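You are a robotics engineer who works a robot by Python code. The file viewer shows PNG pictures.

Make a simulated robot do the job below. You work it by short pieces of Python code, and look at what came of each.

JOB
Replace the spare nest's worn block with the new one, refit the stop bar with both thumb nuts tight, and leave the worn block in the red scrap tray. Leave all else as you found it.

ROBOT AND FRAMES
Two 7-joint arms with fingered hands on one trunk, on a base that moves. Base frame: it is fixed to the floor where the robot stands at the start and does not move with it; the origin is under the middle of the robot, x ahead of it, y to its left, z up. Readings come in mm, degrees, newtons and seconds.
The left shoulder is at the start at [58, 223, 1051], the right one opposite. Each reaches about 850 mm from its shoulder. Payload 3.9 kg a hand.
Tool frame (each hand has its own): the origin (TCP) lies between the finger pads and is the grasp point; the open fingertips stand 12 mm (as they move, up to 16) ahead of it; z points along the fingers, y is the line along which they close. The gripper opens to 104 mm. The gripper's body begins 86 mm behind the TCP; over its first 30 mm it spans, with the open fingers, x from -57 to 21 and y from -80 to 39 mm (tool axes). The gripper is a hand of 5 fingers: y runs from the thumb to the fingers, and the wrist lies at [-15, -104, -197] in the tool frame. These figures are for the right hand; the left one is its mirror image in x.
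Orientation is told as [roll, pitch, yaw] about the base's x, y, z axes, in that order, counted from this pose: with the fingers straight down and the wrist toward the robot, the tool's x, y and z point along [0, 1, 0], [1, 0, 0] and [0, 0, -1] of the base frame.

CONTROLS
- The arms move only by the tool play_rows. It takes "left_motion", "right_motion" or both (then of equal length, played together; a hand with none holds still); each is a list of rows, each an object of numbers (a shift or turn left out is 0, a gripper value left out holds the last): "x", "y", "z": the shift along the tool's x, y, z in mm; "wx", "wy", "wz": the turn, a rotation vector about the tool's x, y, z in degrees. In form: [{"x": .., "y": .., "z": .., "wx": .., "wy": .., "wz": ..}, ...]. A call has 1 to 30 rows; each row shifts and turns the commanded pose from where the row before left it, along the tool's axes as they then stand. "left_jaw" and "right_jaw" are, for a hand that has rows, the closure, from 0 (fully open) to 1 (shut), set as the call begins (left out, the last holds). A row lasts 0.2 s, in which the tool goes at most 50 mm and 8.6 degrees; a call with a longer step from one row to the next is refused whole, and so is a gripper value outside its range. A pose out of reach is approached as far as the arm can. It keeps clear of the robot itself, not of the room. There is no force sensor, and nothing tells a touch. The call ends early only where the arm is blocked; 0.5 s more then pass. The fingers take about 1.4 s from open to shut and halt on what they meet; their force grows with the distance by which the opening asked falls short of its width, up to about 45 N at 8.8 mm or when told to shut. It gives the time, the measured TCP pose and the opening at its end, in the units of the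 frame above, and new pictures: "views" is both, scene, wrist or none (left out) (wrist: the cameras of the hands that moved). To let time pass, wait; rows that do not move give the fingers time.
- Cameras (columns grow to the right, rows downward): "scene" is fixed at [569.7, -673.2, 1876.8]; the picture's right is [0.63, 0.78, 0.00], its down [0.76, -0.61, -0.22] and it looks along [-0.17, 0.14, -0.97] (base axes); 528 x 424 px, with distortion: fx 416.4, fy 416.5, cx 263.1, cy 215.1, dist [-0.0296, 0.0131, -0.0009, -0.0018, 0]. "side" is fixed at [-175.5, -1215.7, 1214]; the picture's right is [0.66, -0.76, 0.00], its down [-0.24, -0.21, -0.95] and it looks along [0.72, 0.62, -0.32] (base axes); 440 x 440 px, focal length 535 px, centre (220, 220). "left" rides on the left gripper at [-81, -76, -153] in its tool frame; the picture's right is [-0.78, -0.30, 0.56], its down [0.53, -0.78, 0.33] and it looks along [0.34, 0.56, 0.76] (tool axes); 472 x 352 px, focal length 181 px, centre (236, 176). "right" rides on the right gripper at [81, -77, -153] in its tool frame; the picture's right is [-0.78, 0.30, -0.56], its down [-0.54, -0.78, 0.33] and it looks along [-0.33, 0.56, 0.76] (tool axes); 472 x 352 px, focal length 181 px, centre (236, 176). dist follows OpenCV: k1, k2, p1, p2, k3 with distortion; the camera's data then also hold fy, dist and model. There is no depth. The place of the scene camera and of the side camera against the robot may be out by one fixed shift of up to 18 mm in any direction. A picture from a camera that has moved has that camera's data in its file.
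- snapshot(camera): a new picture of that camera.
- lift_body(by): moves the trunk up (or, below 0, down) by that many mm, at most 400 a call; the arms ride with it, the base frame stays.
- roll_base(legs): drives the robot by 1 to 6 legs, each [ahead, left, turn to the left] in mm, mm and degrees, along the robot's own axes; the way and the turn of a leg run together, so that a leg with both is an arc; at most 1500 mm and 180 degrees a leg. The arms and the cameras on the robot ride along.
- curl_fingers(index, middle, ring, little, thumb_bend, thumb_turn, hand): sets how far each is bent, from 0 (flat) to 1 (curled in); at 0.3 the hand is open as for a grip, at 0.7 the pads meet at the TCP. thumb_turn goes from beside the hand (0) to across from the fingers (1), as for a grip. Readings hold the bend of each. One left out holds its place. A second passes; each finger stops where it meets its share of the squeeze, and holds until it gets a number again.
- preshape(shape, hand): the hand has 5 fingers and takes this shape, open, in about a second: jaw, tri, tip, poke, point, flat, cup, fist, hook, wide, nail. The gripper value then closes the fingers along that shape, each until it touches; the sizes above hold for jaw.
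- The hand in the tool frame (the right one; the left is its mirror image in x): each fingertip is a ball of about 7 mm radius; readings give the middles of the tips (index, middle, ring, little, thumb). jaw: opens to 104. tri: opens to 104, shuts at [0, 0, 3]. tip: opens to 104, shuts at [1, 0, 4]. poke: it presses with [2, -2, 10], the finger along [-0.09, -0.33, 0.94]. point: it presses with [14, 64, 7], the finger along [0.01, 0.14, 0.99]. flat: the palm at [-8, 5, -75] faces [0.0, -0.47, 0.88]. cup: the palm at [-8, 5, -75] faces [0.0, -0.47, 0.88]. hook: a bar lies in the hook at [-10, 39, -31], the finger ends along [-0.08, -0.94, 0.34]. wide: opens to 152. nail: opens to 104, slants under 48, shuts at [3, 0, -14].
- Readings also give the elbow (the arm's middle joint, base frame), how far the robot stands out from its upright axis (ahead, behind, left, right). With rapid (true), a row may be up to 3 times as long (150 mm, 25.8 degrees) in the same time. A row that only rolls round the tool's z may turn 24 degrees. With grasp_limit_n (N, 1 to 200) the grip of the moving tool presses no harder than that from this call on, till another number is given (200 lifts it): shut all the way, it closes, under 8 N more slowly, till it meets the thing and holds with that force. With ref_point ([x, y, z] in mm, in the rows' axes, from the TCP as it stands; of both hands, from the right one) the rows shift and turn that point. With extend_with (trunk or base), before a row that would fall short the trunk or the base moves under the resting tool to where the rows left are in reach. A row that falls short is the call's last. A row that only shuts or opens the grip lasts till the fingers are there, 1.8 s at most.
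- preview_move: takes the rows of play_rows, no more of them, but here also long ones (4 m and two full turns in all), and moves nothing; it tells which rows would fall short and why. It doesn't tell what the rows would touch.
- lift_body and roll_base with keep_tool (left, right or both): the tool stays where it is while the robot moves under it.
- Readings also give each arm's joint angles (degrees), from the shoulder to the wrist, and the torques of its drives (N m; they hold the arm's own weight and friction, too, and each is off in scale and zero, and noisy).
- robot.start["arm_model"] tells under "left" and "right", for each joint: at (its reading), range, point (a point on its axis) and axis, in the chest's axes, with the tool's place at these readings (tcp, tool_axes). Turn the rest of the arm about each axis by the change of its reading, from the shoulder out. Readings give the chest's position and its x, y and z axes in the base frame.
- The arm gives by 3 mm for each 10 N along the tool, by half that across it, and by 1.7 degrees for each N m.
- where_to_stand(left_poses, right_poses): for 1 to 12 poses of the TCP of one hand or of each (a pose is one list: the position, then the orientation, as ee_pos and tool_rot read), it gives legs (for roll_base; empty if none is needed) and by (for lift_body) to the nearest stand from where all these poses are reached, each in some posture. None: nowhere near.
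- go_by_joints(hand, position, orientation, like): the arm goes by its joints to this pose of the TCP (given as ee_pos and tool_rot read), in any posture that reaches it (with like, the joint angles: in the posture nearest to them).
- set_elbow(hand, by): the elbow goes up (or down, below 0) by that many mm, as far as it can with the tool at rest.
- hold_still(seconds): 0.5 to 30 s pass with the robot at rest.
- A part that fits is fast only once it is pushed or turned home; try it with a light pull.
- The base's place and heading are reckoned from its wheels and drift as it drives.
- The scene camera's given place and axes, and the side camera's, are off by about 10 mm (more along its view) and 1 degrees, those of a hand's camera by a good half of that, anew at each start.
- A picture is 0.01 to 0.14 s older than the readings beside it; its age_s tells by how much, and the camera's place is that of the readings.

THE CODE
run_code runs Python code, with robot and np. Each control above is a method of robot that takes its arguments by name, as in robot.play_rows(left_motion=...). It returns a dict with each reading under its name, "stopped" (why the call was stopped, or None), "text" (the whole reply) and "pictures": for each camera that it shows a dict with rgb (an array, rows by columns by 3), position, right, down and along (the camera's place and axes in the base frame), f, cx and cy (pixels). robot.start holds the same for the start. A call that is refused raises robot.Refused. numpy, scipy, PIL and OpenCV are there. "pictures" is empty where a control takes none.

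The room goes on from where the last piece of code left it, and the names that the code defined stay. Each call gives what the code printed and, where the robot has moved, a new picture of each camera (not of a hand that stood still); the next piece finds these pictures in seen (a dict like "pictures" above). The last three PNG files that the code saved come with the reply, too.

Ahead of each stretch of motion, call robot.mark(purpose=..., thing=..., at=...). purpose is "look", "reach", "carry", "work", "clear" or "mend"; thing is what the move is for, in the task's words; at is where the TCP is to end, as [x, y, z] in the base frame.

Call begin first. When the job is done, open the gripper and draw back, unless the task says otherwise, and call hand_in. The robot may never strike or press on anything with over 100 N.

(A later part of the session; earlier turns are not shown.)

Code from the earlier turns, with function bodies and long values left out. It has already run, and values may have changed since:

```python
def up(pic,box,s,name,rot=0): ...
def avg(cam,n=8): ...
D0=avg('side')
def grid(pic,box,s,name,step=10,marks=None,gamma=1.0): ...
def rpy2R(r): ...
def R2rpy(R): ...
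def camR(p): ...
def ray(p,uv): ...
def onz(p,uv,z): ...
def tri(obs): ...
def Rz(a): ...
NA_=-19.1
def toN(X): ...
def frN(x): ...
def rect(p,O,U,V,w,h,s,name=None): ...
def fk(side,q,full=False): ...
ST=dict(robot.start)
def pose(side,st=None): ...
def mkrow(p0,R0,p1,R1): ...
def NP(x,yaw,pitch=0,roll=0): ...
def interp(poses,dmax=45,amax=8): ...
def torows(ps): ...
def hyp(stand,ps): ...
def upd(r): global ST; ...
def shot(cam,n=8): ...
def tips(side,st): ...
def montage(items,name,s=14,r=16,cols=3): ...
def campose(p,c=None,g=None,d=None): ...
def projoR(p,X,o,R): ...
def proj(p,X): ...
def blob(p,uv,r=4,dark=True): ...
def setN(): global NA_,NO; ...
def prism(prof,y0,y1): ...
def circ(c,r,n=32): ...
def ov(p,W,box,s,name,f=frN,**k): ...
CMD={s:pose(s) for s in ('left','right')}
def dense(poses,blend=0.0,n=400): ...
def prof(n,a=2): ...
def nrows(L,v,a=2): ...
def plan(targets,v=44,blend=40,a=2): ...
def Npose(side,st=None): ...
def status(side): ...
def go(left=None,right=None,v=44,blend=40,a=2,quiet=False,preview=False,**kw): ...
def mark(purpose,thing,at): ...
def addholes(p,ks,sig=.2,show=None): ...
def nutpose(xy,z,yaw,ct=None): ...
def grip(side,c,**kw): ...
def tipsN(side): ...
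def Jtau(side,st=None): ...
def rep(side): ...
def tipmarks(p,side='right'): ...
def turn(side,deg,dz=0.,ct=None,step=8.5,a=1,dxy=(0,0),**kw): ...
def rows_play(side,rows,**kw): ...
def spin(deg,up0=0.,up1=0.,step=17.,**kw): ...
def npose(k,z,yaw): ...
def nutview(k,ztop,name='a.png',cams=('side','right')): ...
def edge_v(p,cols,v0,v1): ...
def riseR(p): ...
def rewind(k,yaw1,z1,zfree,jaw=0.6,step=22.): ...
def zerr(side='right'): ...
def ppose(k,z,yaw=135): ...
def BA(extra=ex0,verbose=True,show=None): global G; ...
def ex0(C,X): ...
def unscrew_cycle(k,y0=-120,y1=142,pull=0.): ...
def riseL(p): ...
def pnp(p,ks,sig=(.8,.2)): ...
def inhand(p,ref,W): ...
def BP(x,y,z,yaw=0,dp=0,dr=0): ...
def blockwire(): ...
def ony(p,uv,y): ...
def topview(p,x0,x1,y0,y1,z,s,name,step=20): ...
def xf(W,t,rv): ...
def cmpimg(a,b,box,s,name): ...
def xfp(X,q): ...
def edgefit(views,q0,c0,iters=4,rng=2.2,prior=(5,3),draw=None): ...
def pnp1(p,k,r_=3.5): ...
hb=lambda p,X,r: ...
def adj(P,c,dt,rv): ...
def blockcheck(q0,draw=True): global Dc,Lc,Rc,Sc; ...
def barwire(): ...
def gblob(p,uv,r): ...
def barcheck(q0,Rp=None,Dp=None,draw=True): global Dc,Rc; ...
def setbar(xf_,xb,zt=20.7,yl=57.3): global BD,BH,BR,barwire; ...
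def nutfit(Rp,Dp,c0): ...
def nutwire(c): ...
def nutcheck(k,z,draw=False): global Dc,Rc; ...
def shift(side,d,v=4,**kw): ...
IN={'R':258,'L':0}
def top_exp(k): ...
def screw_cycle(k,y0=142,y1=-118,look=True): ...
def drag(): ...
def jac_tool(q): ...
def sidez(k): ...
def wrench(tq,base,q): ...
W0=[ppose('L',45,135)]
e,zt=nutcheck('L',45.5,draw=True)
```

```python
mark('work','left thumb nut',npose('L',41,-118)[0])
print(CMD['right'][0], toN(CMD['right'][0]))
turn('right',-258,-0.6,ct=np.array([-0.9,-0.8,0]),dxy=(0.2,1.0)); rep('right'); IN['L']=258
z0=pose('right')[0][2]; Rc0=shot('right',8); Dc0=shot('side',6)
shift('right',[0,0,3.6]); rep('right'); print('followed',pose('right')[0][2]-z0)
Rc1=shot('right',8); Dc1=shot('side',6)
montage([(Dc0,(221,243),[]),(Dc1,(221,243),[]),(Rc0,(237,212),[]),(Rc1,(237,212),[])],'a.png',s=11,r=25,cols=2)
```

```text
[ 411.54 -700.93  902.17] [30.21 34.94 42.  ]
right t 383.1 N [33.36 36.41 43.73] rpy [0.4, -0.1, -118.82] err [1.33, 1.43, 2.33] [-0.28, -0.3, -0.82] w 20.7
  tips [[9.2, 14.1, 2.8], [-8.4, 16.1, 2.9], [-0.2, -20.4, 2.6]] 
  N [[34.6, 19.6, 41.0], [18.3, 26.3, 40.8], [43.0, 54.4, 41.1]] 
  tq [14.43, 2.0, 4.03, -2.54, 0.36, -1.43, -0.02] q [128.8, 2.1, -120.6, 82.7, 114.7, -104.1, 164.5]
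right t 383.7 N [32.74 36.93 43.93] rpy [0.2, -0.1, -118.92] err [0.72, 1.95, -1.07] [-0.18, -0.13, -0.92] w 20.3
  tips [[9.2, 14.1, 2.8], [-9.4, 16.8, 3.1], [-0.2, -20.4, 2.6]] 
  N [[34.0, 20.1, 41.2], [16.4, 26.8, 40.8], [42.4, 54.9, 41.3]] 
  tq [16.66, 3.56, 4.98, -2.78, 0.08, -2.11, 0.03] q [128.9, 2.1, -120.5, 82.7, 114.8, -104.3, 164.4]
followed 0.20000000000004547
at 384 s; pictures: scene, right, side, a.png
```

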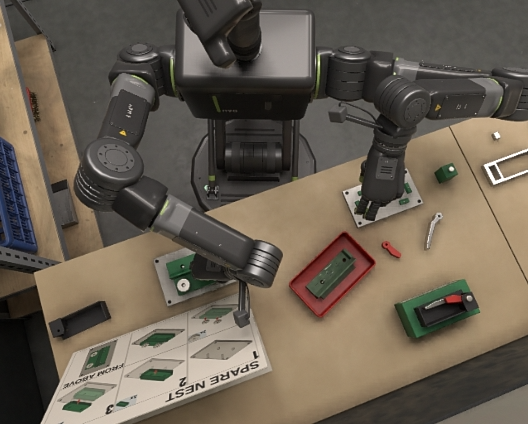

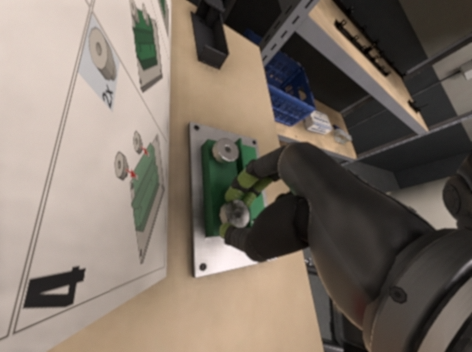

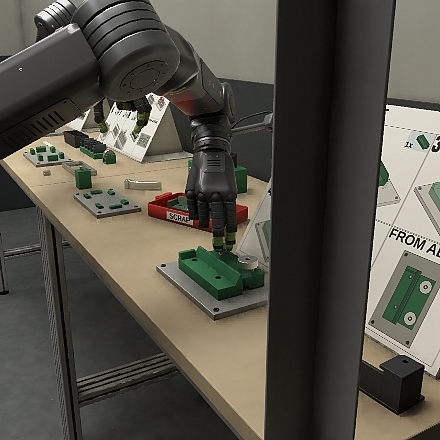

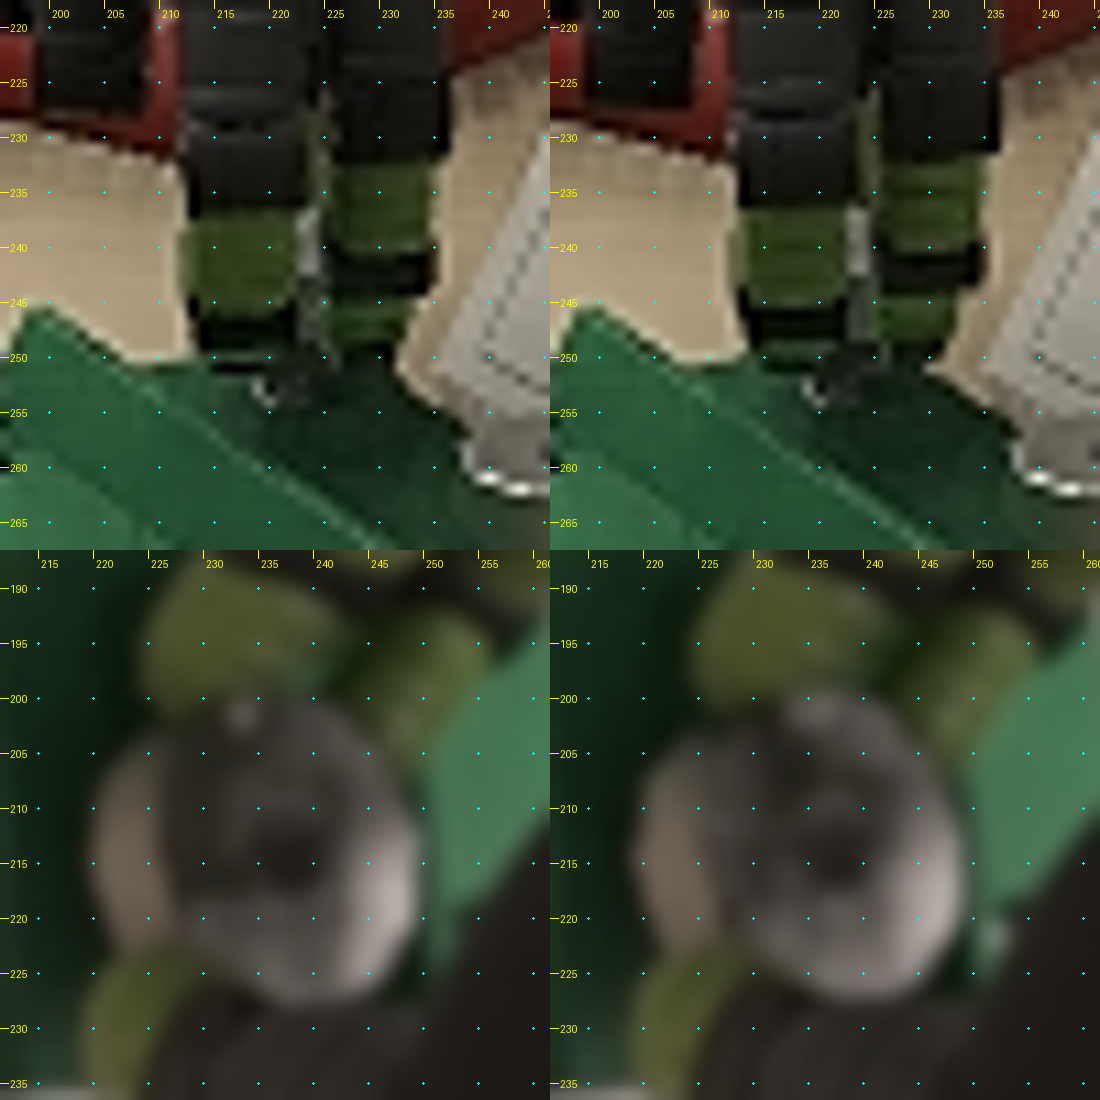

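```python
shift('right',[0,0,2.0]); rep('right'); print('followed',pose('right')[0][2]-z0)
Rc2=shot('right',8); Dc2=shot('side',6)
montage([(Dc0,(221,243),[]),(Dc2,(221,243),[]),(Rc0,(237,212),[]),(Rc2,(237,212),[])],'a.png',s=11,r=25,cols=2)
```

```text
right t 384.2 N [32.64 37.22 45.43] rpy [0.2, -0.1, -118.82] err [0.62, 2.23, -1.57] [-0.18, -0.13, -0.82] w 20.0
  tips [[9.2, 14.1, 2.8], [-8.7, 17.5, 4.3], [-0.2, -20.4, 2.6]] 
  N [[33.9, 20.4, 42.7], [16.6, 26.1, 41.1], [42.3, 55.2, 42.8]] 
  tq [17.94, 3.62, 5.43, -3.26, 0.02, -2.54, 0.02] q [129.0, 2.1, -120.4, 82.8, 114.9, -104.4, 164.4]
followed 1.7000000000000455
at 384 s; pictures: scene, side, a.png
```

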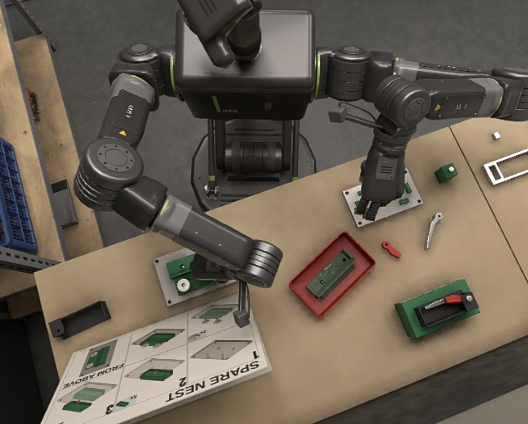

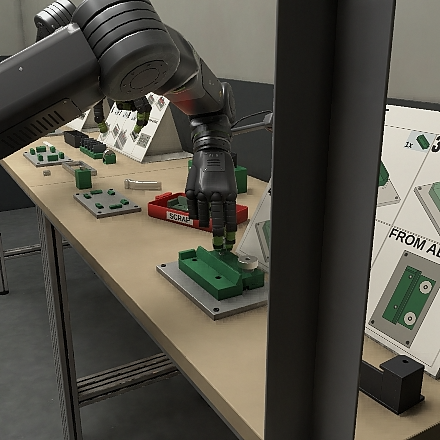

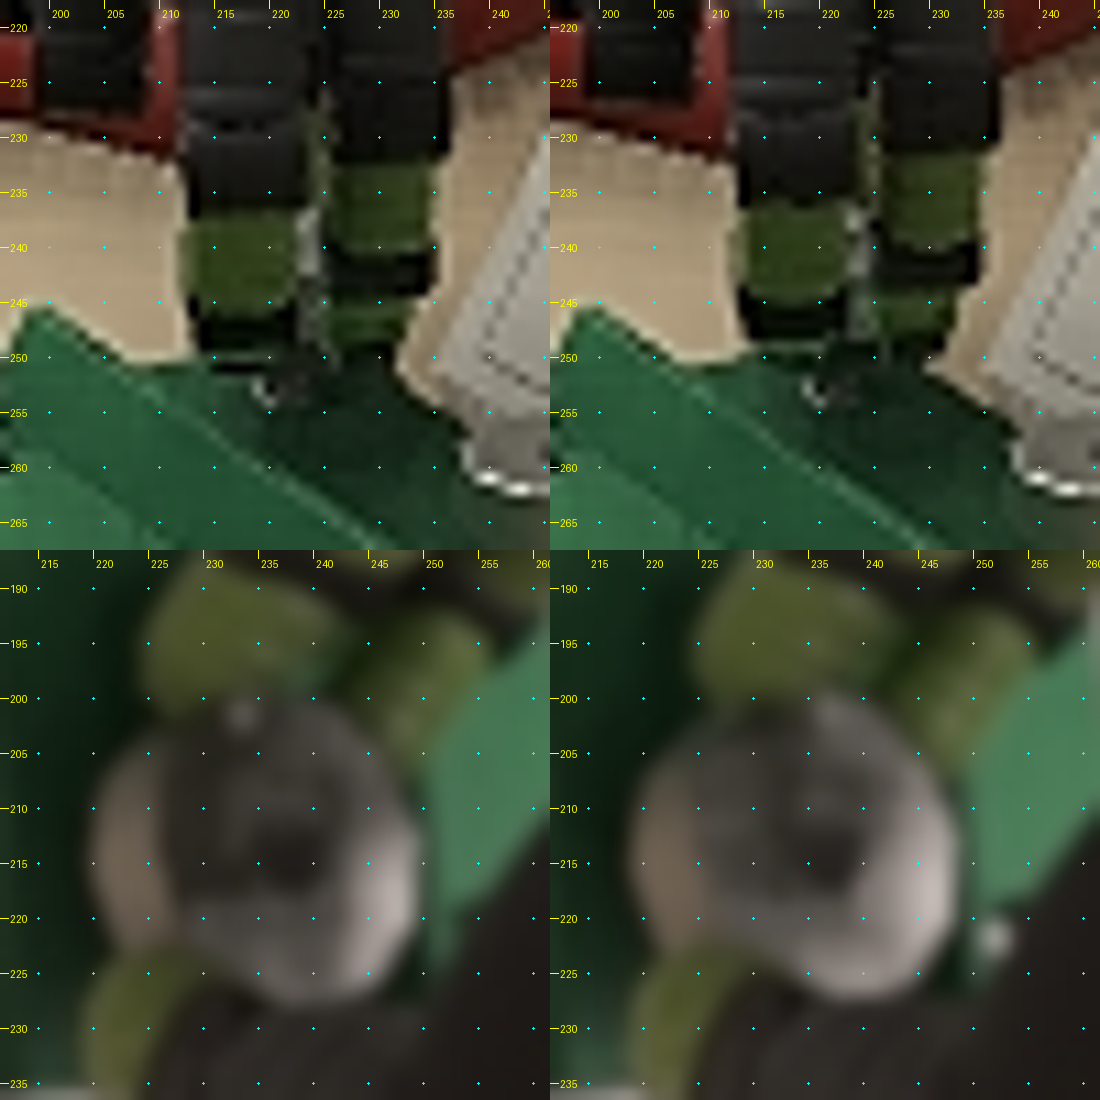

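```python
BIAS=np.array([0.7,-1.0,0.])
mark('work','left thumb nut',npose('L',40.9,-118)[0])
for i in range(3): screw_cycle('L')
```

```text
right t 388.9 N [29.73 38.83 43.43] rpy [-0.2, -0.4, 141.28] err [-1.27, 1.83, 1.18] [0.41, 0.19, -0.72] w 40.8
right t 390.2 N [30.49 39.1  44.13] rpy [0.0, -0.2, 141.18] err [-0.51, 2.1, 1.88] [0.12, 0.16, -0.82] w 20.4
pnp N [30.38, 38.83, 43.29] [-0.09, -0.23, 141.37] res [-0.04, 0.05, 0.02, -0.04]
D [221.23, 239.25] R [235.91, 212.51] nut [30.23, 37.8, 44.46] in tool [0.9, -0.52, -1.18] res [-0.06, -0.03] [-0.06, 0.1]
  off [0.43, 0.45] top 44.46
  expected 44.45
right t 394.1 N [29.44 37.88 43.13] rpy [-0.1, -0.1, -119.22] err [-1.56, 0.88, 1.78] [-0.04, 0.14, -1.22] w 19.6
>> {'R': 1894, 'L': 518} [[9.2, 14.9, 4.8], [-8.6, 15.8, 3.4], [0.9, -20.2, 2.3]] [14.09, 1.93, 4.63, -1.75, 0.78, -0.98, -0.15]
right t 398.8 N [29.7  37.44 44.03] rpy [-0.2, -0.6, 141.38] err [-1.3, 0.44, 2.68] [0.53, 0.35, -0.62] w 40.8
right t 400.2 N [29.91 37.73 43.53] rpy [0.0, -0.4, 141.18] err [-1.09, 0.73, 2.18] [0.25, 0.31, -0.82] w 23.5
pnp N [30.16, 37.47, 43.48] [-0.0, -0.39, 141.31] res [-0.02, 0.01, 0.01, 0.0]
D [221.25, 239.81] R [235.53, 212.18] nut [29.75, 37.23, 43.88] in tool [0.45, 0.18, -0.4] res [-0.16, -0.09] [-0.15, 0.24]
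  off [-0.05, -0.12] top 43.88
  expected 43.55
right t 404.1 N [29.91 39.53 42.43] rpy [0.1, -0.1, -119.02] err [-1.09, 2.53, 1.98] [-0.14, -0.04, -1.02] w 20.7
>> {'R': 1894, 'L': 778} [[9.7, 16.1, 3.7], [-9.8, 16.5, 2.6], [1.2, -19.6, 2.8]] [12.78, 2.86, 3.49, -2.36, 0.14, -1.03, -0.08]
right t 408.8 N [29.3  38.57 42.83] rpy [-0.1, -0.2, 141.28] err [-1.7, 1.57, 1.93] [0.2, 0.09, -0.72] w 42.2
right t 410.1 N [28.94 37.17 42.03] rpy [0.1, -0.3, 141.38] err [-2.06, 0.17, 1.13] [0.11, 0.3, -0.62] w 19.8
pnp N [29.34, 37.72, 42.69] [0.17, -0.29, 141.54] res [-0.02, -0.04, 0.04, 0.04]
D [220.84, 240.36] R [235.91, 212.83] nut [29.71, 37.55, 42.59] in tool [-0.1, -0.4, 0.09] res [0.13, 0.07] [0.12, -0.19]
  off [-0.09, 0.2] top 42.59
  expected 42.65
right t 414.0 N [31.21 37.66 41.73] rpy [0.1, 0.2, -118.72] err [0.21, 0.66, 1.73] [0.13, -0.18, -0.72] w 17.8
>> {'R': 1894, 'L': 1038} [[9.6, 15.3, 4.3], [-9.3, 14.7, 4.2], [-1.3, -20.7, 2.5]] [13.92, 0.83, 5.22, -2.41, 0.83, -0.93, -0.12]
at 414 s; pictures: scene, side
```

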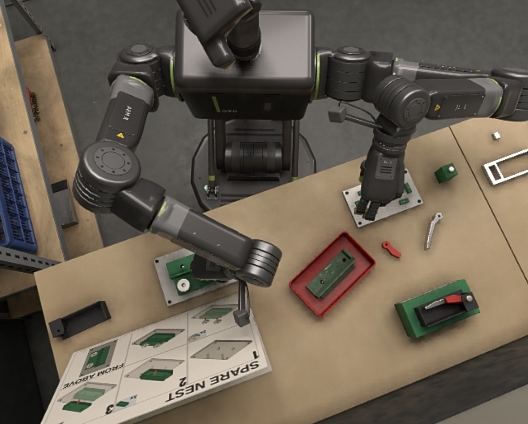

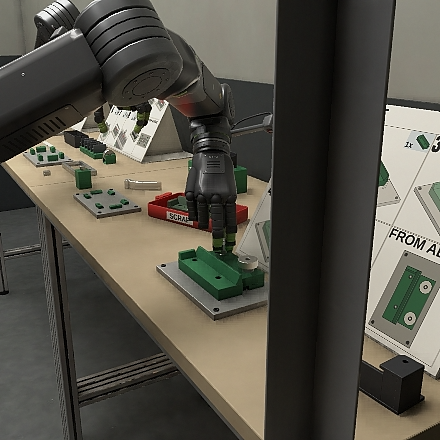

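```python
mark('work','left thumb nut',npose('L',40.9,-118)[0])
for i in range(2): screw_cycle('L')
```

```text
right t 418.6 N [30.18 38.46 43.43] rpy [-0.3, -0.4, 141.28] err [-0.82, 1.46, 2.53] [0.48, 0.13, -0.72] w 41.3
right t 420.0 N [29.51 38.86 43.53] rpy [0.1, -0.2, 141.28] err [-1.49, 1.86, 2.63] [0.05, 0.22, -0.72] w 18.3
pnp N [30.01, 38.45, 42.99] [0.02, -0.19, 141.41] res [-0.01, 0.04, -0.0, -0.02]
D [221.02, 240.99] R [235.21, 213.1] nut [29.95, 38.07, 41.49] in tool [0.33, -0.2, 1.49] res [-0.08, -0.04] [-0.08, 0.12]
  off [0.15, 0.72] top 41.49
  expected 41.75
right t 423.9 N [30.92 36.39 43.23] rpy [0.3, 0.1, -118.92] err [-0.08, -0.61, 3.23] [-0.06, -0.31, -0.92] w 19.2
>> {'R': 1894, 'L': 1298} [[9.1, 13.9, 3.8], [-9.2, 16.6, 3.3], [-0.7, -19.7, 2.5]] [14.0, 0.58, 5.29, -2.22, 0.74, -0.7, -0.13]
right t 428.3 N [30.67 38.   42.53] rpy [-0.3, -0.5, 140.88] err [-0.33, 1.0, 1.63] [0.55, 0.2, -1.12] w 43.2
right t 429.9 N [29.83 37.06 41.93] rpy [-0.1, -0.4, 140.88] err [-1.17, 0.06, 1.03] [0.33, 0.25, -1.12] w 25.6
pnp N [28.73, 36.25, 41.04] [-0.15, -0.45, 141.07] res [-0.06, 0.05, 0.02, -0.06]
D [221.39, 241.38] R [235.62, 212.74] nut [30.04, 37.39, 41.14] in tool [-1.71, -0.3, -0.1] res [-0.18, -0.1] [-0.18, 0.27]
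  off [0.24, 0.04] top 41.14
  expected 40.84
right t 433.8 N [31.23 38.2  40.73] rpy [-0.3, 0.0, -119.42] err [0.23, 1.2, 0.73] [0.14, 0.26, -1.42] w 21.9
>> {'R': 1894, 'L': 1558} [[8.6, 16.3, 4.3], [-9.7, 17.1, 3.3], [2.1, -19.7, 2.8]] [14.03, 1.5, 4.59, -1.4, 1.08, -1.87, -0.13]
at 434 s; pictures: scene, right, side
```

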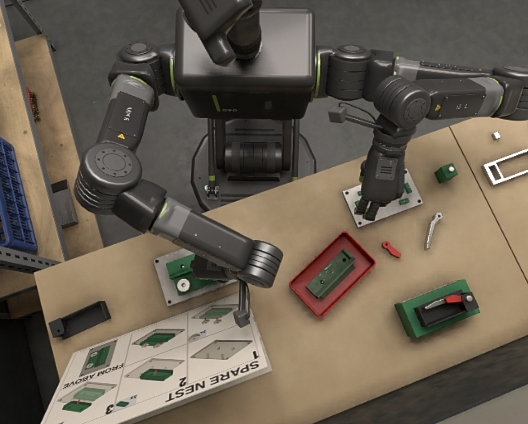

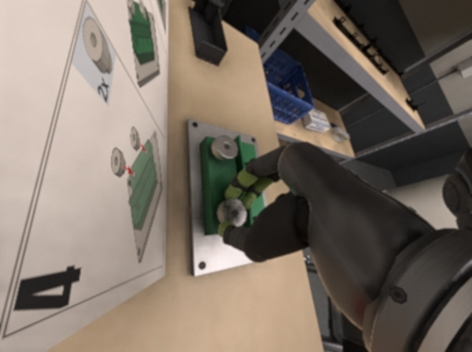

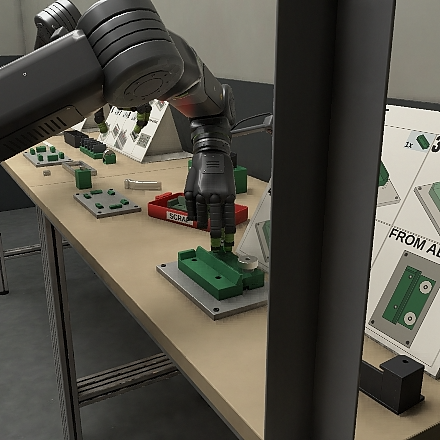

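```python
mark('work','left thumb nut',npose('L',40.0,-118)[0])
screw_cycle('L'); print(drag())
BIAS=np.array([0.6,-0.6,0.])
mark('work','left thumb nut',npose('L',36.0,-45)[0])
rewind('L',-45,36.0,41.0,jaw=0.63); rep('right'); Dc=sidez('L')
Rc=shot('right',8)
montage([(D0,(221,244),[]),(Dc,(221,244),[]),(Rc,(237,212),[])],'a.png',s=10,r=24,cols=3)
```

```text
right t 438.4 N [29.24 39.61 42.73] rpy [0.0, -0.5, 141.08] err [-1.76, 2.61, 1.83] [0.31, 0.39, -0.92] w 42.2
right t 440.4 N [29.42 38.51 42.73] rpy [0.1, -0.1, 140.78] err [-1.58, 1.51, 1.83] [-0.02, 0.14, -1.22] w 21.6
pnp N [29.1, 38.35, 42.56] [0.1, -0.12, 140.9] res [-0.03, 0.01, 0.02, -0.02]
D [221.01, 242.0] R [233.66, 212.57] nut [29.44, 37.32, 40.15] in tool [0.58, -0.92, 2.41] res [-0.1, -0.05] [-0.1, 0.15]
  off [-0.36, -0.03] top 40.15
  expected 39.94
right t 444.2 N [31.08 38.04 41.73] rpy [0.1, 0.0, -119.32] err [0.08, 1.04, 1.73] [-0.05, -0.09, -1.32] w 21.4
>> {'R': 1894, 'L': 1818} [[9.1, 16.9, 4.1], [-8.7, 16.2, 4.2], [0.1, -19.7, 3.1]] [13.56, 0.85, 5.19, -2.83, 0.21, -0.14, -0.02]
([9.1, -8.7, 0.1], 0.1)
right t 446.8 N [30.5  39.96 36.83] rpy [-0.0, 0.3, -45.92] err [-0.4, 2.56, 0.83] [0.21, 0.21, -0.92] w 38.3
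  tips [[8.3, 26.6, 3.5], [-8.2, 25.9, 4.1], [1.3, -26.4, 2.7]] 
  N [[55.0, 26.6, 33.2], [42.6, 15.7, 32.6], [13.1, 59.8, 34.3]] 
  tq [11.89, 1.04, 5.02, -2.1, -0.29, -0.35, -0.02] q [131.2, 18.9, -115.8, 114.1, 78.4, -81.4, 118.5]
  side: hole [221.05 242.47] above start by 0.19 mm
at 447 s; pictures: scene, right, side, a.png
```

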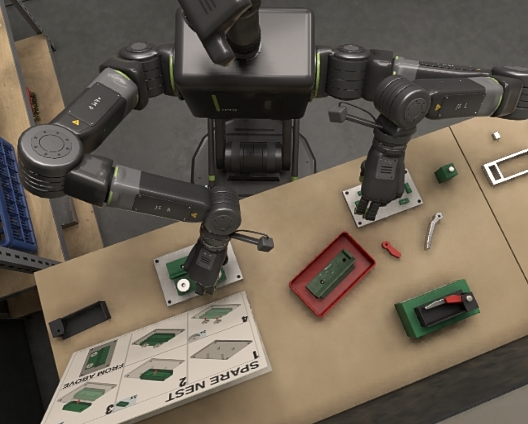

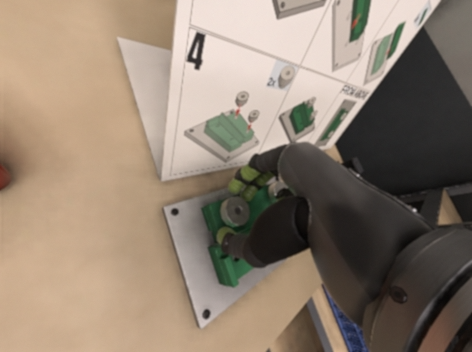

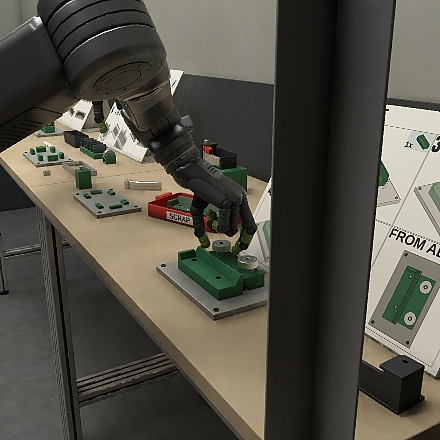

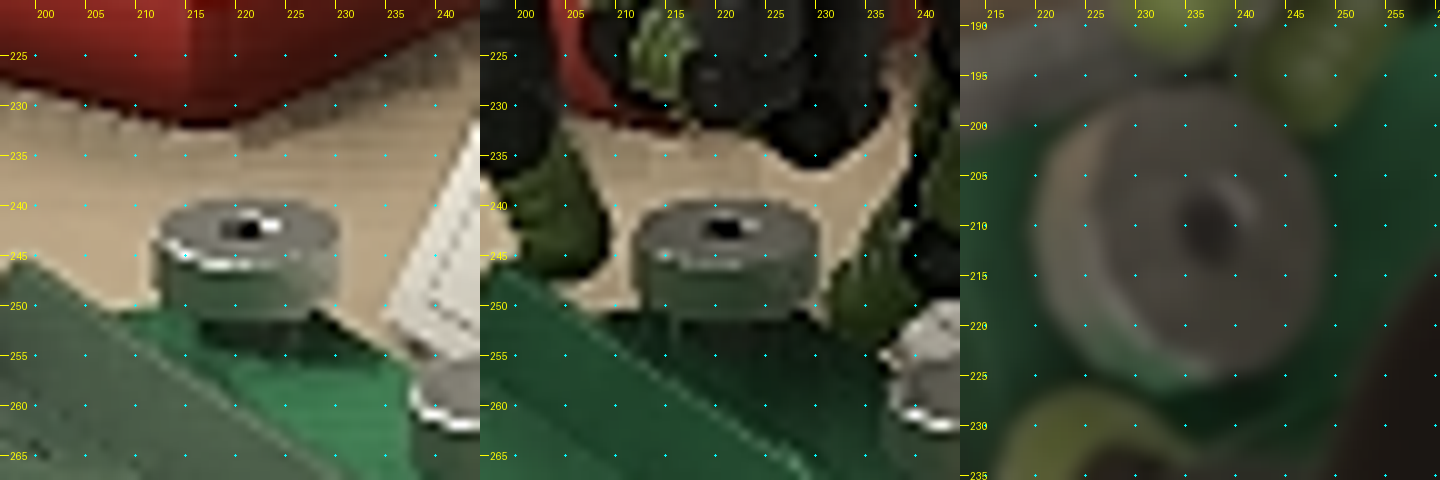

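```python
mark('work','left thumb nut',npose('L',36.0,-115)[0])
grip('right',1.0,grasp_limit_n=28); rep('right'); print(drag())
tot=0
for d in (30,24,16):
    turn('right',-d,0,ct=np.array([-0.5,0.5,0])); tot+=d; rep('right'); print(tot,drag())
    if drag()[1]>6 or abs(ST['right_fingertips'][1][1])<13: break
IN['L']+=tot
```

```text
right t 448.8 N [30.98 39.49 36.03] rpy [-0.0, 0.3, -46.02] err [0.08, 2.09, 0.03] [0.21, 0.21, -1.02] w 19.1
  tips [[8.9, 17.1, 3.7], [-9.9, 18.2, 3.0], [0.5, -16.4, 1.2]] 
  N [[49.3, 33.4, 32.2], [36.5, 19.5, 32.9], [20.0, 51.6, 34.9]] 
  tq [14.07, 2.09, 5.18, -2.9, -0.69, -1.13, -0.06] q [131.1, 19.0, -115.9, 114.3, 78.2, -81.3, 118.9]
([8.9, -9.9, 0.5], -1.0)
right t 450.2 N [31.39 39.85 36.53] rpy [-0.2, 0.1, -75.82] err [0.14, 2.54, 0.53] [0.05, 0.22, -0.82] w 18.6
  tips [[8.9, 16.2, 3.8], [-9.0, 18.1, 4.5], [-1.4, -16.7, 2.7]] 
  N [[44.0, 26.3, 32.7], [27.1, 20.1, 32.0], [25.9, 55.7, 33.9]] 
  tq [15.03, 2.57, 4.97, -2.81, -0.08, -2.08, -0.01] q [130.3, 10.3, -115.8, 103.0, 92.2, -94.1, 139.3]
30 ([8.9, -9.0, -1.4], 1.4)
right t 451.4 N [32.79 39.18 37.13] rpy [0.1, 0.0, -99.52] err [1.32, 2.07, 1.13] [-0.02, -0.1, -0.52] w 18.3
  tips [[9.2, 15.2, 3.7], [-10.0, 18.6, 4.1], [-4.6, -16.8, 2.8]] 
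  N [[39.4, 22.7, 33.4], [19.9, 22.5, 33.0], [31.0, 56.5, 34.3]] 
  tq [15.25, 2.7, 5.0, -1.89, 0.55, -2.43, -0.03] q [128.5, 5.4, -116.7, 91.9, 103.4, -101.4, 154.1]
54 ([9.2, -10.0, -4.6], 4.2)
right t 452.3 N [33.2  39.22 37.13] rpy [0.2, 0.0, -115.62] err [1.64, 2.28, 1.13] [-0.09, -0.18, -0.62] w 17.9
  tips [[9.2, 15.2, 3.7], [-9.7, 17.9, 3.4], [-5.4, -17.2, 1.9]] 
  N [[34.9, 21.5, 33.5], [16.7, 27.3, 33.7], [35.8, 57.1, 35.2]] 
  tq [15.02, 2.61, 4.5, -1.77, 1.15, -2.75, 0.07] q [126.4, 3.5, -117.0, 84.3, 110.5, -105.9, 164.1]
70 ([9.2, -9.7, -5.4], 5.2)
at 452 s; pictures: scene, right, side
```

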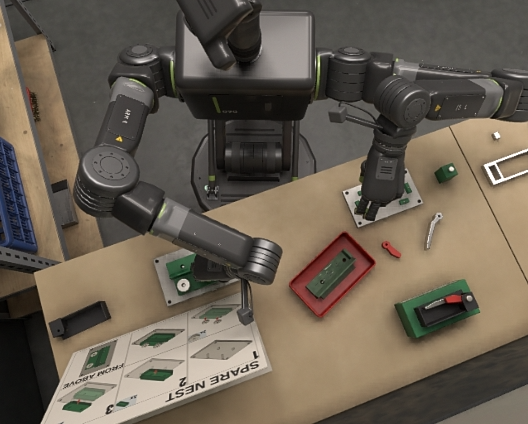

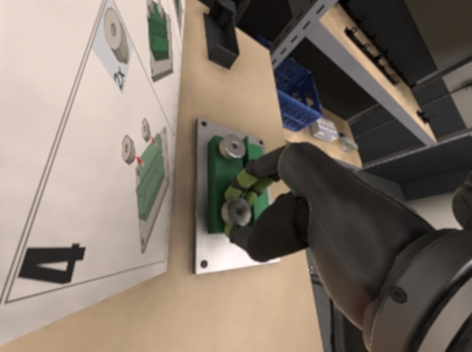

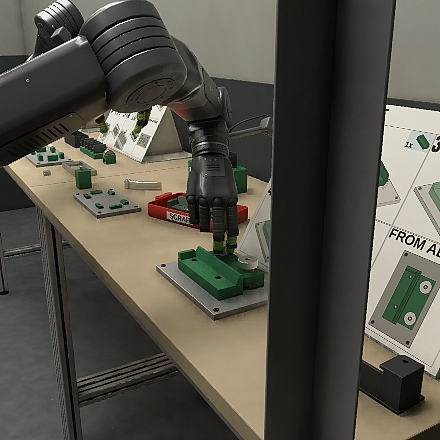

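```python
BIAS=np.array([0.8,-0.4,0.])
mark('work','left thumb nut',npose('L',35.8,-100)[0])
rewind('L',-45,35.8,38.5,jaw=0.65); rep('right'); Dc=sidez('L')
grip('right',1.0,grasp_limit_n=28); rep('right'); print(drag())
tot=0
for d in (26,14,14):
    turn('right',-d,0,ct=np.array([-0.5,0.5,0])); tot+=d; rep('right'); print(tot,drag())
    if drag()[1]>6.3 or abs(ST['right_fingertips'][1][1])<13: break
IN['L']+=tot
```

```text
right t 454.9 N [30.69 38.22 38.43] rpy [-0.0, 0.5, -46.02] err [-0.41, 0.62, 2.63] [0.36, 0.35, -1.02] w 35.4
  tips [[9.2, 26.2, 3.8], [-9.3, 24.2, 4.0], [-0.2, -25.9, 3.0]] 
  N [[55.5, 25.8, 34.4], [40.8, 14.4, 34.2], [12.5, 56.7, 35.7]] 
  tq [12.64, 1.33, 5.43, -2.42, -0.48, -0.45, 0.02] q [131.6, 19.1, -115.8, 114.0, 78.8, -81.4, 118.2]
  side: hole [220.57 242.47] above start by 0.19 mm
right t 456.3 N [30.58 39.13 38.13] rpy [-0.1, 0.3, -46.42] err [-0.52, 1.53, 2.33] [0.14, 0.28, -1.42] w 16.5
  tips [[9.0, 16.0, 4.5], [-7.0, 16.0, 4.3], [2.9, -19.0, 3.0]] 
  N [[48.1, 33.8, 33.5], [36.5, 22.7, 33.8], [19.6, 54.9, 35.2]] 
  tq [12.67, -0.01, 5.75, -2.15, -0.17, 0.05, -0.07] q [131.5, 19.0, -115.9, 114.0, 78.8, -81.5, 118.6]
([9.0, -7.0, 2.9], -1.9)
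right t 457.8 N [31.13 40.28 38.33] rpy [0.2, 0.2, -71.62] err [-0.28, 2.76, 2.53] [0.25, -0.13, -0.62] w 15.7
  tips [[11.9, 14.0, 4.1], [-15.6, 12.8, 2.4], [-3.9, -16.4, 2.5]] 
  N [[46.8, 30.8, 34.2], [20.4, 23.2, 35.8], [22.3, 54.6, 35.9]] 
  tq [13.05, 1.8, 4.48, -2.36, 0.08, -1.42, 0.06] q [130.5, 11.4, -115.6, 104.8, 89.9, -92.4, 136.7]
26 ([11.9, -15.6, -3.9], 2.1)
at 458 s; pictures: scene, right, side
```

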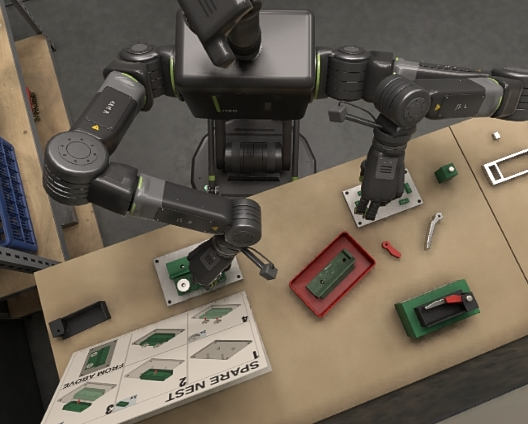

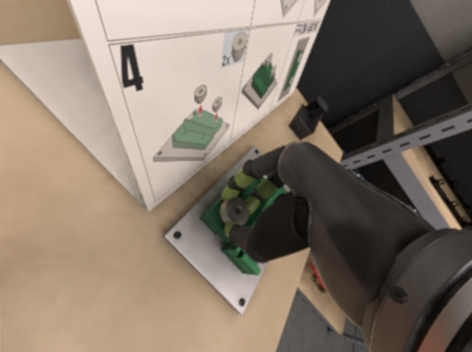

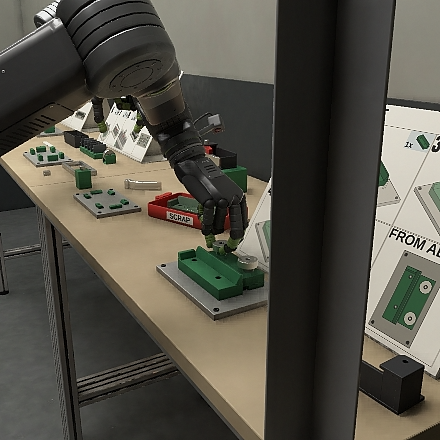

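```python
def gaps():
    t=np.array(ST['right_fingertips'])[[0,1,4],:2]
    A=2*(t[1:]-t[0]); b=(t[1:]**2).sum(1)-(t[0]**2).sum(); c=np.linalg.solve(A,b)
    an=np.degrees(np.arctan2(*(t-c).T[::-1]))%360
    return c.round(1).tolist(), round(float(np.linalg.norm(t[0]-c)),1), an.round(0).tolist(), float((an[0]+360-an[2]).round(0))
print(gaps())
mark('work','left thumb nut',npose('L',35.8,-113)[0])
for d in (14,14,14):
    turn('right',-d,0,ct=np.array([-0.8,0.5,0])); tot+=d; rep('right'); print(tot,drag(),gaps())
    if drag()[1]>6.3 or gaps()[3]>163: break
```

```text
([-1.3, 1.6], 18.2, [43.0, 142.0, 262.0], 141.0)
right t 458.8 N [31.93 38.34 38.13] rpy [-0.3, -0.1, -85.62] err [0.36, 0.98, 2.33] [-0.12, 0.29, -0.62] w 15.7
  tips [[8.2, 17.3, 4.4], [-12.3, 13.5, 3.9], [-5.3, -17.2, 2.1]] 
  N [[41.4, 21.7, 33.7], [20.7, 23.9, 34.3], [25.3, 55.1, 36.0]] 
  tq [13.53, 1.43, 5.92, -3.3, -1.2, 0.81, 0.3] q [129.0, 8.2, -115.5, 98.3, 96.3, -98.1, 145.3]
40 ([8.2, -12.3, -5.3], 3.2) ([0.7, 0.3], 18.5, [66.0, 135.0, 251.0], 175.0)
at 459 s; pictures: scene, right, side
```

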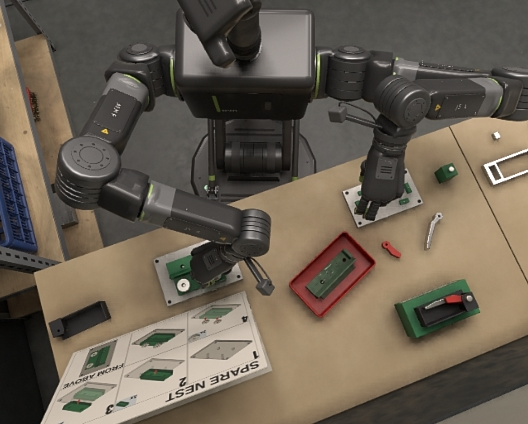

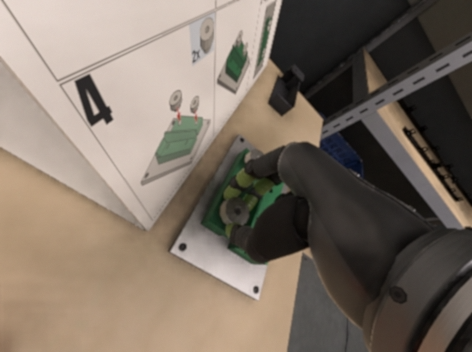

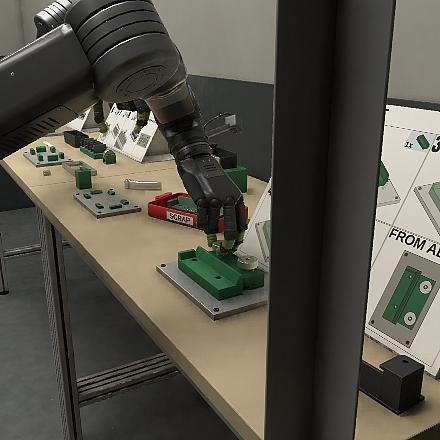

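```python
data=[
('R free -118',[14.61,0.03,5.64,-2.72,0.21,-0.46,-0.04],[128.2,12.0,-121.9,85.5,108.0,-104.5,158.1]),
('R free -40',[11.51,-0.98,4.92,-1.31,0.39,-1.0,-0.17],[131.1,33.4,-117.9,116.2,72.0,-76.3,103.6]),
('R A0',[13.09,-0.48,5.66,-2.58,-0.59,-0.53,-0.06],[130.4,31.5,-117.8,115.2,73.2,-79.3,108.3]),
('R A73',[15.0,2.12,3.66,-2.91,-0.72,-1.52,0.16],[125.7,12.4,-120.3,85.0,106.2,-105.1,158.8]),
('R B0',[13.66,-1.95,7.76,-2.81,-0.86,0.41,0.08],[132.8,30.2,-120.9,115.7,74.1,-77.2,109.9]),
('R B24',[16.09,0.07,6.64,-4.91,-2.08,0.0,0.31],[131.9,22.4,-120.3,108.4,84.1,-88.6,128.2]),
('R C0',[13.66,-0.12,5.87,-2.76,-0.68,-0.47,0.04],[133.2,29.6,-120.8,115.2,75.1,-77.7,110.4]),
('R C24',[14.0,0.07,5.29,-2.71,-0.23,-1.43,-0.02],[132.5,21.9,-120.3,107.7,85.2,-88.9,128.5]),
('R C48',[14.69,0.98,4.19,-2.94,-0.04,-1.49,-0.02],[130.3,16.0,-120.4,97.5,96.2,-97.8,144.6]),
('R C72',[14.68,1.33,4.27,-3.02,-0.01,-1.4,0.23],[127.0,12.2,-120.3,85.9,106.6,-105.4,158.8]),
('R D0',[13.32,-0.94,5.85,-3.12,-1.17,-0.37,0.12],[132.2,30.0,-120.6,115.5,74.0,-77.2,109.8]),
('R D24',[13.84,0.56,5.15,-3.03,-0.67,-0.92,0.1],[132.0,22.2,-120.3,108.1,84.2,-88.4,128.0]),
('R D48',[14.89,0.96,5.59,-4.12,-0.79,-0.91,0.42],[129.1,16.8,-119.3,98.0,94.8,-98.1,143.5]),
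('R D71',[18.04,2.99,4.52,-7.49,-3.77,0.66,0.48],[127.1,12.4,-120.2,87.3,106.7,-105.3,158.5]),
('R E0',[13.27,-1.2,5.8,-1.94,-0.36,-0.4,-0.03],[132.6,30.3,-120.7,115.4,74.1,-76.8,109.5]),
('R E28',[14.25,0.09,5.14,-3.51,-0.69,-0.92,0.13],[130.7,21.6,-120.0,106.6,85.3,-90.1,130.9]),
('R E41',[15.18,-0.01,6.26,-4.72,-1.09,-0.29,0.37],[130.5,17.9,-120.7,101.2,91.9,-94.6,139.2]),
('R E54',[16.05,0.91,5.54,-5.15,-1.56,-0.33,0.57],[128.8,15.3,-120.3,95.2,97.7,-99.4,147.0]),
('L free',[14.43,2.0,4.03,-2.54,0.36,-1.43,-0.02],[128.8,2.1,-120.6,82.7,114.7,-104.1,164.5]),
('L free',[14.09,1.93,4.63,-1.75,0.78,-0.98,-0.15],[128.8,2.1,-120.6,82.7,114.7,-104.1,164.5]),
('L free',[12.78,2.86,3.49,-2.36,0.14,-1.03,-0.08],[128.8,2.1,-120.6,82.7,114.7,-104.1,164.5]),
('L free',[13.92,0.83,5.22,-2.41,0.83,-0.93,-0.12],[128.8,2.1,-120.6,82.7,114.7,-104.1,164.5]),
('L free',[14.0,0.58,5.29,-2.22,0.74,-0.7,-0.13],[128.8,2.1,-120.6,82.7,114.7,-104.1,164.5]),
('L free',[14.03,1.5,4.59,-1.4,1.08,-1.87,-0.13],[128.8,2.1,-120.6,82.7,114.7,-104.1,164.5]),
('L 1818',[13.56,0.85,5.19,-2.83,0.21,-0.14,-0.02],[128.8,2.1,-120.6,82.7,114.7,-104.1,164.5]),
('L A0',[14.07,2.09,5.18,-2.9,-0.69,-1.13,-0.06],[131.1,19.0,-115.9,114.3,78.2,-81.3,118.9]),
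('L A30',[15.03,2.57,4.97,-2.81,-0.08,-2.08,-0.01],[130.3,10.3,-115.8,103.0,92.2,-94.1,139.3]),
('L A54',[15.25,2.7,5.0,-1.89,0.55,-2.43,-0.03],[128.5,5.4,-116.7,91.9,103.4,-101.4,154.1]),
('L A70',[15.02,2.61,4.5,-1.77,1.15,-2.75,0.07],[126.4,3.5,-117.0,84.3,110.5,-105.9,164.1]),
('L B0',[12.67,-0.01,5.75,-2.15,-0.17,0.05,-0.07],[131.5,19.0,-115.9,114.0,78.8,-81.5,118.6]),
('L B26',[13.05,1.8,4.48,-2.36,0.08,-1.42,0.06],[130.5,11.4,-115.6,104.8,89.9,-92.4,136.7]),
('L B40',[13.53,1.43,5.92,-3.3,-1.2,0.81,0.3],[129.0,8.2,-115.5,98.3,96.3,-98.1,145.3])]
# hand weight acts like a fixed wrench in the tool frame (tool stays vertical): use the last three joints + elbow only
def tauz(tq,q):
    J=jac_tool(q)[4:]; tq=np.array(tq)[4:]
    # unknown Fx,Fy,Mz ; Fz = hand weight about its centre folded into constant wrench W0
    A=J[:,[0,1,5]]; return np.linalg.solve(A,tq-J@W0)
W0=np.zeros(6)
for n,tq,q in data: print(n.ljust(12),tauz(tq,q).round(2))
```

```text
R free -118  [-1.59  1.77 -0.01]
R free -40   [-4.88 -0.99  0.02]
R A0         [-1.47  3.68 -0.07]
R A73        [0.91 8.47 0.03]
R B0         [ 3.05  3.58 -0.09]
R B24        [ 6.17  8.32 -0.01]
R C0         [-0.67  4.18  0.02]
R C24        [-4.01  5.42  0.07]
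R C48        [-3.41  6.28  0.03]
R C72        [-1.55  6.52  0.26]
R D0         [0.64 6.49 0.03]
R D24        [-0.95  5.56  0.08]
R D48        [1.49 5.94 0.37]
R D71        [16.68  3.91 -0.19]
R E0         [-1.13  2.41 -0.02]
R E28        [-0.59  5.7   0.1 ]
R E41        [3.62 4.64 0.23]
R E54        [6.06 5.51 0.36]
L free       [-3.04  6.49  0.01]
L free       [-4.51  3.75 -0.04]
L free       [-1.84  4.86 -0.09]
L free       [-4.6   3.43  0.  ]
L free       [-4.01  2.43 -0.02]
L free       [-6.64  7.67  0.02]
L 1818       [-1.04  0.4   0.01]
L A0         [-2.84  5.83 -0.04]
L A30        [-5.28  8.26  0.1 ]
L A54        [-6.41  9.85  0.1 ]
L A70        [-7.57 11.72  0.25]
L B0         [ 0.28  0.6  -0.11]
L B26        [-4.    4.95  0.18]
L B40        [ 6.68 -0.    0.08]
at 459 s; pictures: none, as the robot has not moved
```

```python
def tz(): return tauz(ST['right_joint torques'],ST['right_joint angles']).round(2).tolist()
BIAS=np.array([0.4,-0.8,0.])
mark('work','left thumb nut',npose('L',35.4,-100)[0])
p,R=CMD['right']; pts=[(p,R),npose('L',38.5,-77),npose('L',40.5,-69),npose('L',40.5,-61),npose('L',39,-53),npose('L',35.4,-45)]
rows_play('right',[{}]+[mkrow(*pts[i],*pts[i+1]) for i in range(5)],right_jaw=0.65); rep('right'); Dc=sidez('L')
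grip('right',1.0,grasp_limit_n=28); rep('right'); print(drag(),gaps(),tz())
tot=0
for d in (30,14,12,12):
    turn('right',-d,0,ct=np.array([-0.5,0.5,0])); tot+=d; rep('right'); print(tot,drag(),gaps(),tz())
    if tz()[2]>0.36 or gaps()[3]>185: break
```

```text
right t 461.3 N [30.72 40.24 37.13] rpy [0.0, 0.2, -45.82] err [0.02, 3.04, 1.73] [0.14, 0.14, -0.82] w 36.2
  tips [[8.8, 24.5, 4.9], [-9.6, 24.6, 4.0], [0.9, -24.9, 3.5]] 
  N [[54.1, 28.8, 32.1], [41.0, 15.9, 33.0], [14.0, 58.7, 33.7]] 
  tq [12.84, 0.08, 5.1, -2.18, -0.21, -0.5, -0.13] q [131.0, 19.1, -115.6, 114.3, 78.1, -81.7, 118.5]
  side: hole [220.5  242.47] above start by 0.2 mm
right t 462.9 N [29.95 38.81 37.03] rpy [-0.2, 0.2, -45.92] err [-0.75, 1.61, 1.63] [0.0, 0.28, -0.92] w 17.5
  tips [[9.7, 17.4, 3.9], [-8.6, 17.1, 3.0], [-1.1, -18.0, 2.8]] 
  N [[49.0, 33.1, 33.0], [35.7, 20.5, 34.0], [16.6, 51.0, 34.3]] 
  tq [13.82, 1.15, 6.28, -3.19, -1.05, -0.09, 0.12] q [130.9, 19.1, -115.7, 114.2, 78.1, -81.8, 118.5]
([9.7, -8.6, -1.1], 1.6) ([0.8, 0.8], 18.9, [62.0, 120.0, 264.0], 158.0) [2.13, 5.02, -0.02]
right t 464.4 N [31.76 40.3  36.63] rpy [0.0, 0.1, -75.92] err [0.71, 3.19, 1.23] [0.1, 0.03, -0.92] w 15.8
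  tips [[11.4, 15.1, 4.0], [-9.4, 16.6, 4.4], [-0.6, -15.9, 3.2]] 
  N [[46.5, 28.4, 32.6], [26.7, 21.9, 32.2], [27.3, 55.6, 33.5]] 
  tq [14.95, 2.96, 4.43, -3.5, -0.57, -1.96, 0.27] q [129.6, 10.6, -115.3, 102.9, 91.5, -94.5, 139.4]
30 ([11.4, -9.4, -0.6], 1.6) ([-0.0, 1.7], 17.6, [50.0, 122.0, 268.0], 141.0) [-2.65, 9.36, 0.32]
right t 465.2 N [33.04 39.69 38.23] rpy [0.3, 0.3, -89.52] err [1.85, 2.69, 2.83] [0.3, -0.3, -0.52] w 15.4
  tips [[10.9, 13.8, 3.5], [-6.9, 18.9, 4.0], [-2.8, -16.6, 1.2]] 
  N [[44.1, 26.0, 34.7], [26.3, 20.8, 34.1], [30.1, 56.3, 37.1]] 
  tq [14.48, 3.58, 3.38, -2.89, -0.07, -2.43, 0.27] q [129.2, 7.5, -116.0, 96.8, 98.4, -98.5, 147.9]
44 ([10.9, -6.9, -2.8], 4.8) ([-2.3, 1.4], 18.1, [43.0, 105.0, 268.0], 135.0) [-4.3, 10.52, 0.37]
at 465 s; pictures: scene, right, side
```

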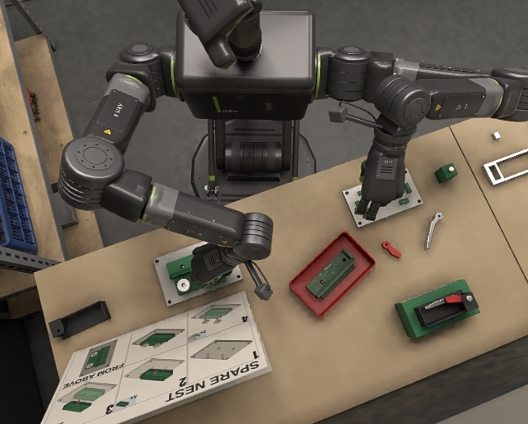

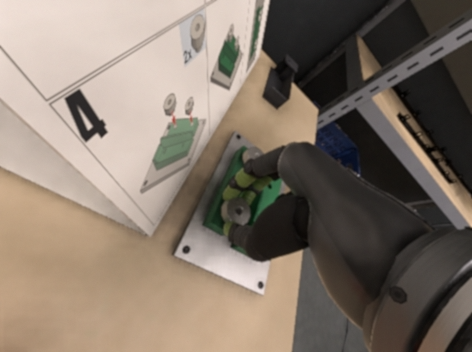

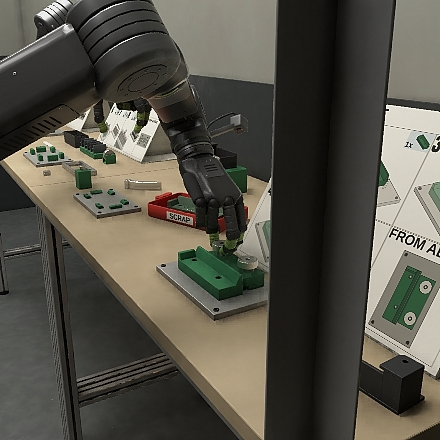

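```python
mark('work','left thumb nut',npose('L',34.5,-113)[0])
for d in (12,12):
    turn('right',-d,-0.7,ct=np.array([-0.5,0.5,0]),right_jaw=1.0,grasp_limit_n=40); tot+=d; rep('right'); print(tot,drag(),gaps(),tz())
    if tz()[2]>0.5 or gaps()[3]>175: break
```

```text
right t 466.1 N [32.85 39.31 37.93] rpy [0.2, 0.0, -101.22] err [1.57, 2.42, 3.23] [-0.04, -0.2, -0.22] w 14.3
  tips [[12.2, 12.8, 3.5], [-9.1, 16.9, 3.5], [-3.6, -17.0, 1.5]] 
  N [[42.3, 24.4, 34.5], [20.7, 24.5, 34.4], [32.6, 56.7, 36.4]] 
  tq [12.86, 3.72, 3.0, -2.11, 0.72, -2.39, 0.29] q [127.7, 5.5, -116.1, 91.1, 103.7, -102.4, 155.1]
56 ([12.2, -9.1, -3.6], 5.2) ([-1.2, 0.8], 18.0, [42.0, 116.0, 262.0], 140.0) [-6.13, 9.28, 0.5]
right t 466.8 N [35.49 38.76 36.93] rpy [0.1, 0.3, -113.22] err [4.14, 2.0, 2.93] [0.24, -0.21, -0.22] w 14.2
  tips [[12.2, 10.1, 2.5], [-8.8, 17.6, 3.5], [-8.0, -15.8, 2.2]] 
  N [[42.7, 24.7, 34.4], [20.5, 26.1, 33.3], [34.4, 56.4, 34.8]] 
  tq [13.24, 3.33, 2.49, -1.32, 1.12, -2.91, 0.35] q [126.2, 4.1, -116.3, 85.2, 108.9, -105.7, 162.4]
68 ([12.2, -8.8, -8.0], 9.7) ([-2.9, 1.0], 17.6, [31.0, 110.0, 253.0], 138.0) [-7.37, 12.13, 0.58]
at 467 s; pictures: scene, right, side
```

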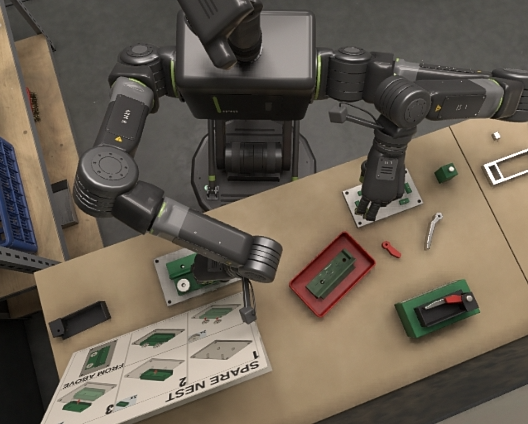

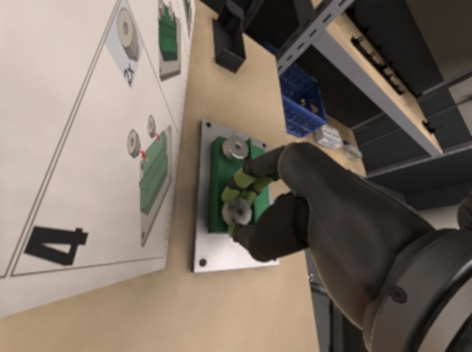

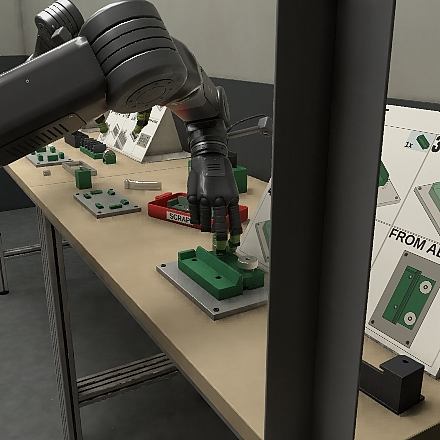

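```python
mark('clear','left thumb nut',npose('L',50,-113)[0])
p,R=CMD['right']; a=(p+Rz(NA_)@np.array([1.5,0.5,1.0]),R)
rows_play('right',[mkrow(p,R,*a),{}],right_jaw=0.62)
BIAS=np.array([1.4,0.2,0.])
mark('reach','right thumb nut',npose('R',35.2,-45)[0])
go(right=[NP([32,38,54],-108),NP([32,-37.7,54],-52),npose('R',35.2,-45)],v=36,blend=8); rep('right')
DcL=shot('side',8); Rc=shot('right',8)
montage([(D0,(221,244),[]),(DcL,(221,244),[]),(Rc,(237,212),[])],'a.png',s=10,r=24,cols=3)
```

```text
right t 468.4 N [31.17 38.39 36.33] rpy [-0.2, -0.1, -114.12] err [-1.69, 1.13, 1.33] [-0.01, 0.22, -1.12] w 40.6
right t 471.5 N [ 31.2  -36.    36.93] rpy [0.1, 0.4, -46.22] err [-0.5, 1.7, 1.73] [0.36, 0.21, -1.22] w 40.3
  tips [[9.1, 26.4, 3.7], [-9.1, 26.4, 4.8], [1.4, -26.1, 3.4]] 
  N [[56.0, -48.7, 33.1], [42.9, -61.3, 31.9], [14.1, -16.2, 33.7]] 
  tq [12.51, -0.37, 5.22, -1.54, -0.23, -0.48, -0.07] q [131.5, 30.6, -119.2, 115.0, 74.0, -78.3, 109.5]
at 472 s; pictures: scene, right, side, a.png
```

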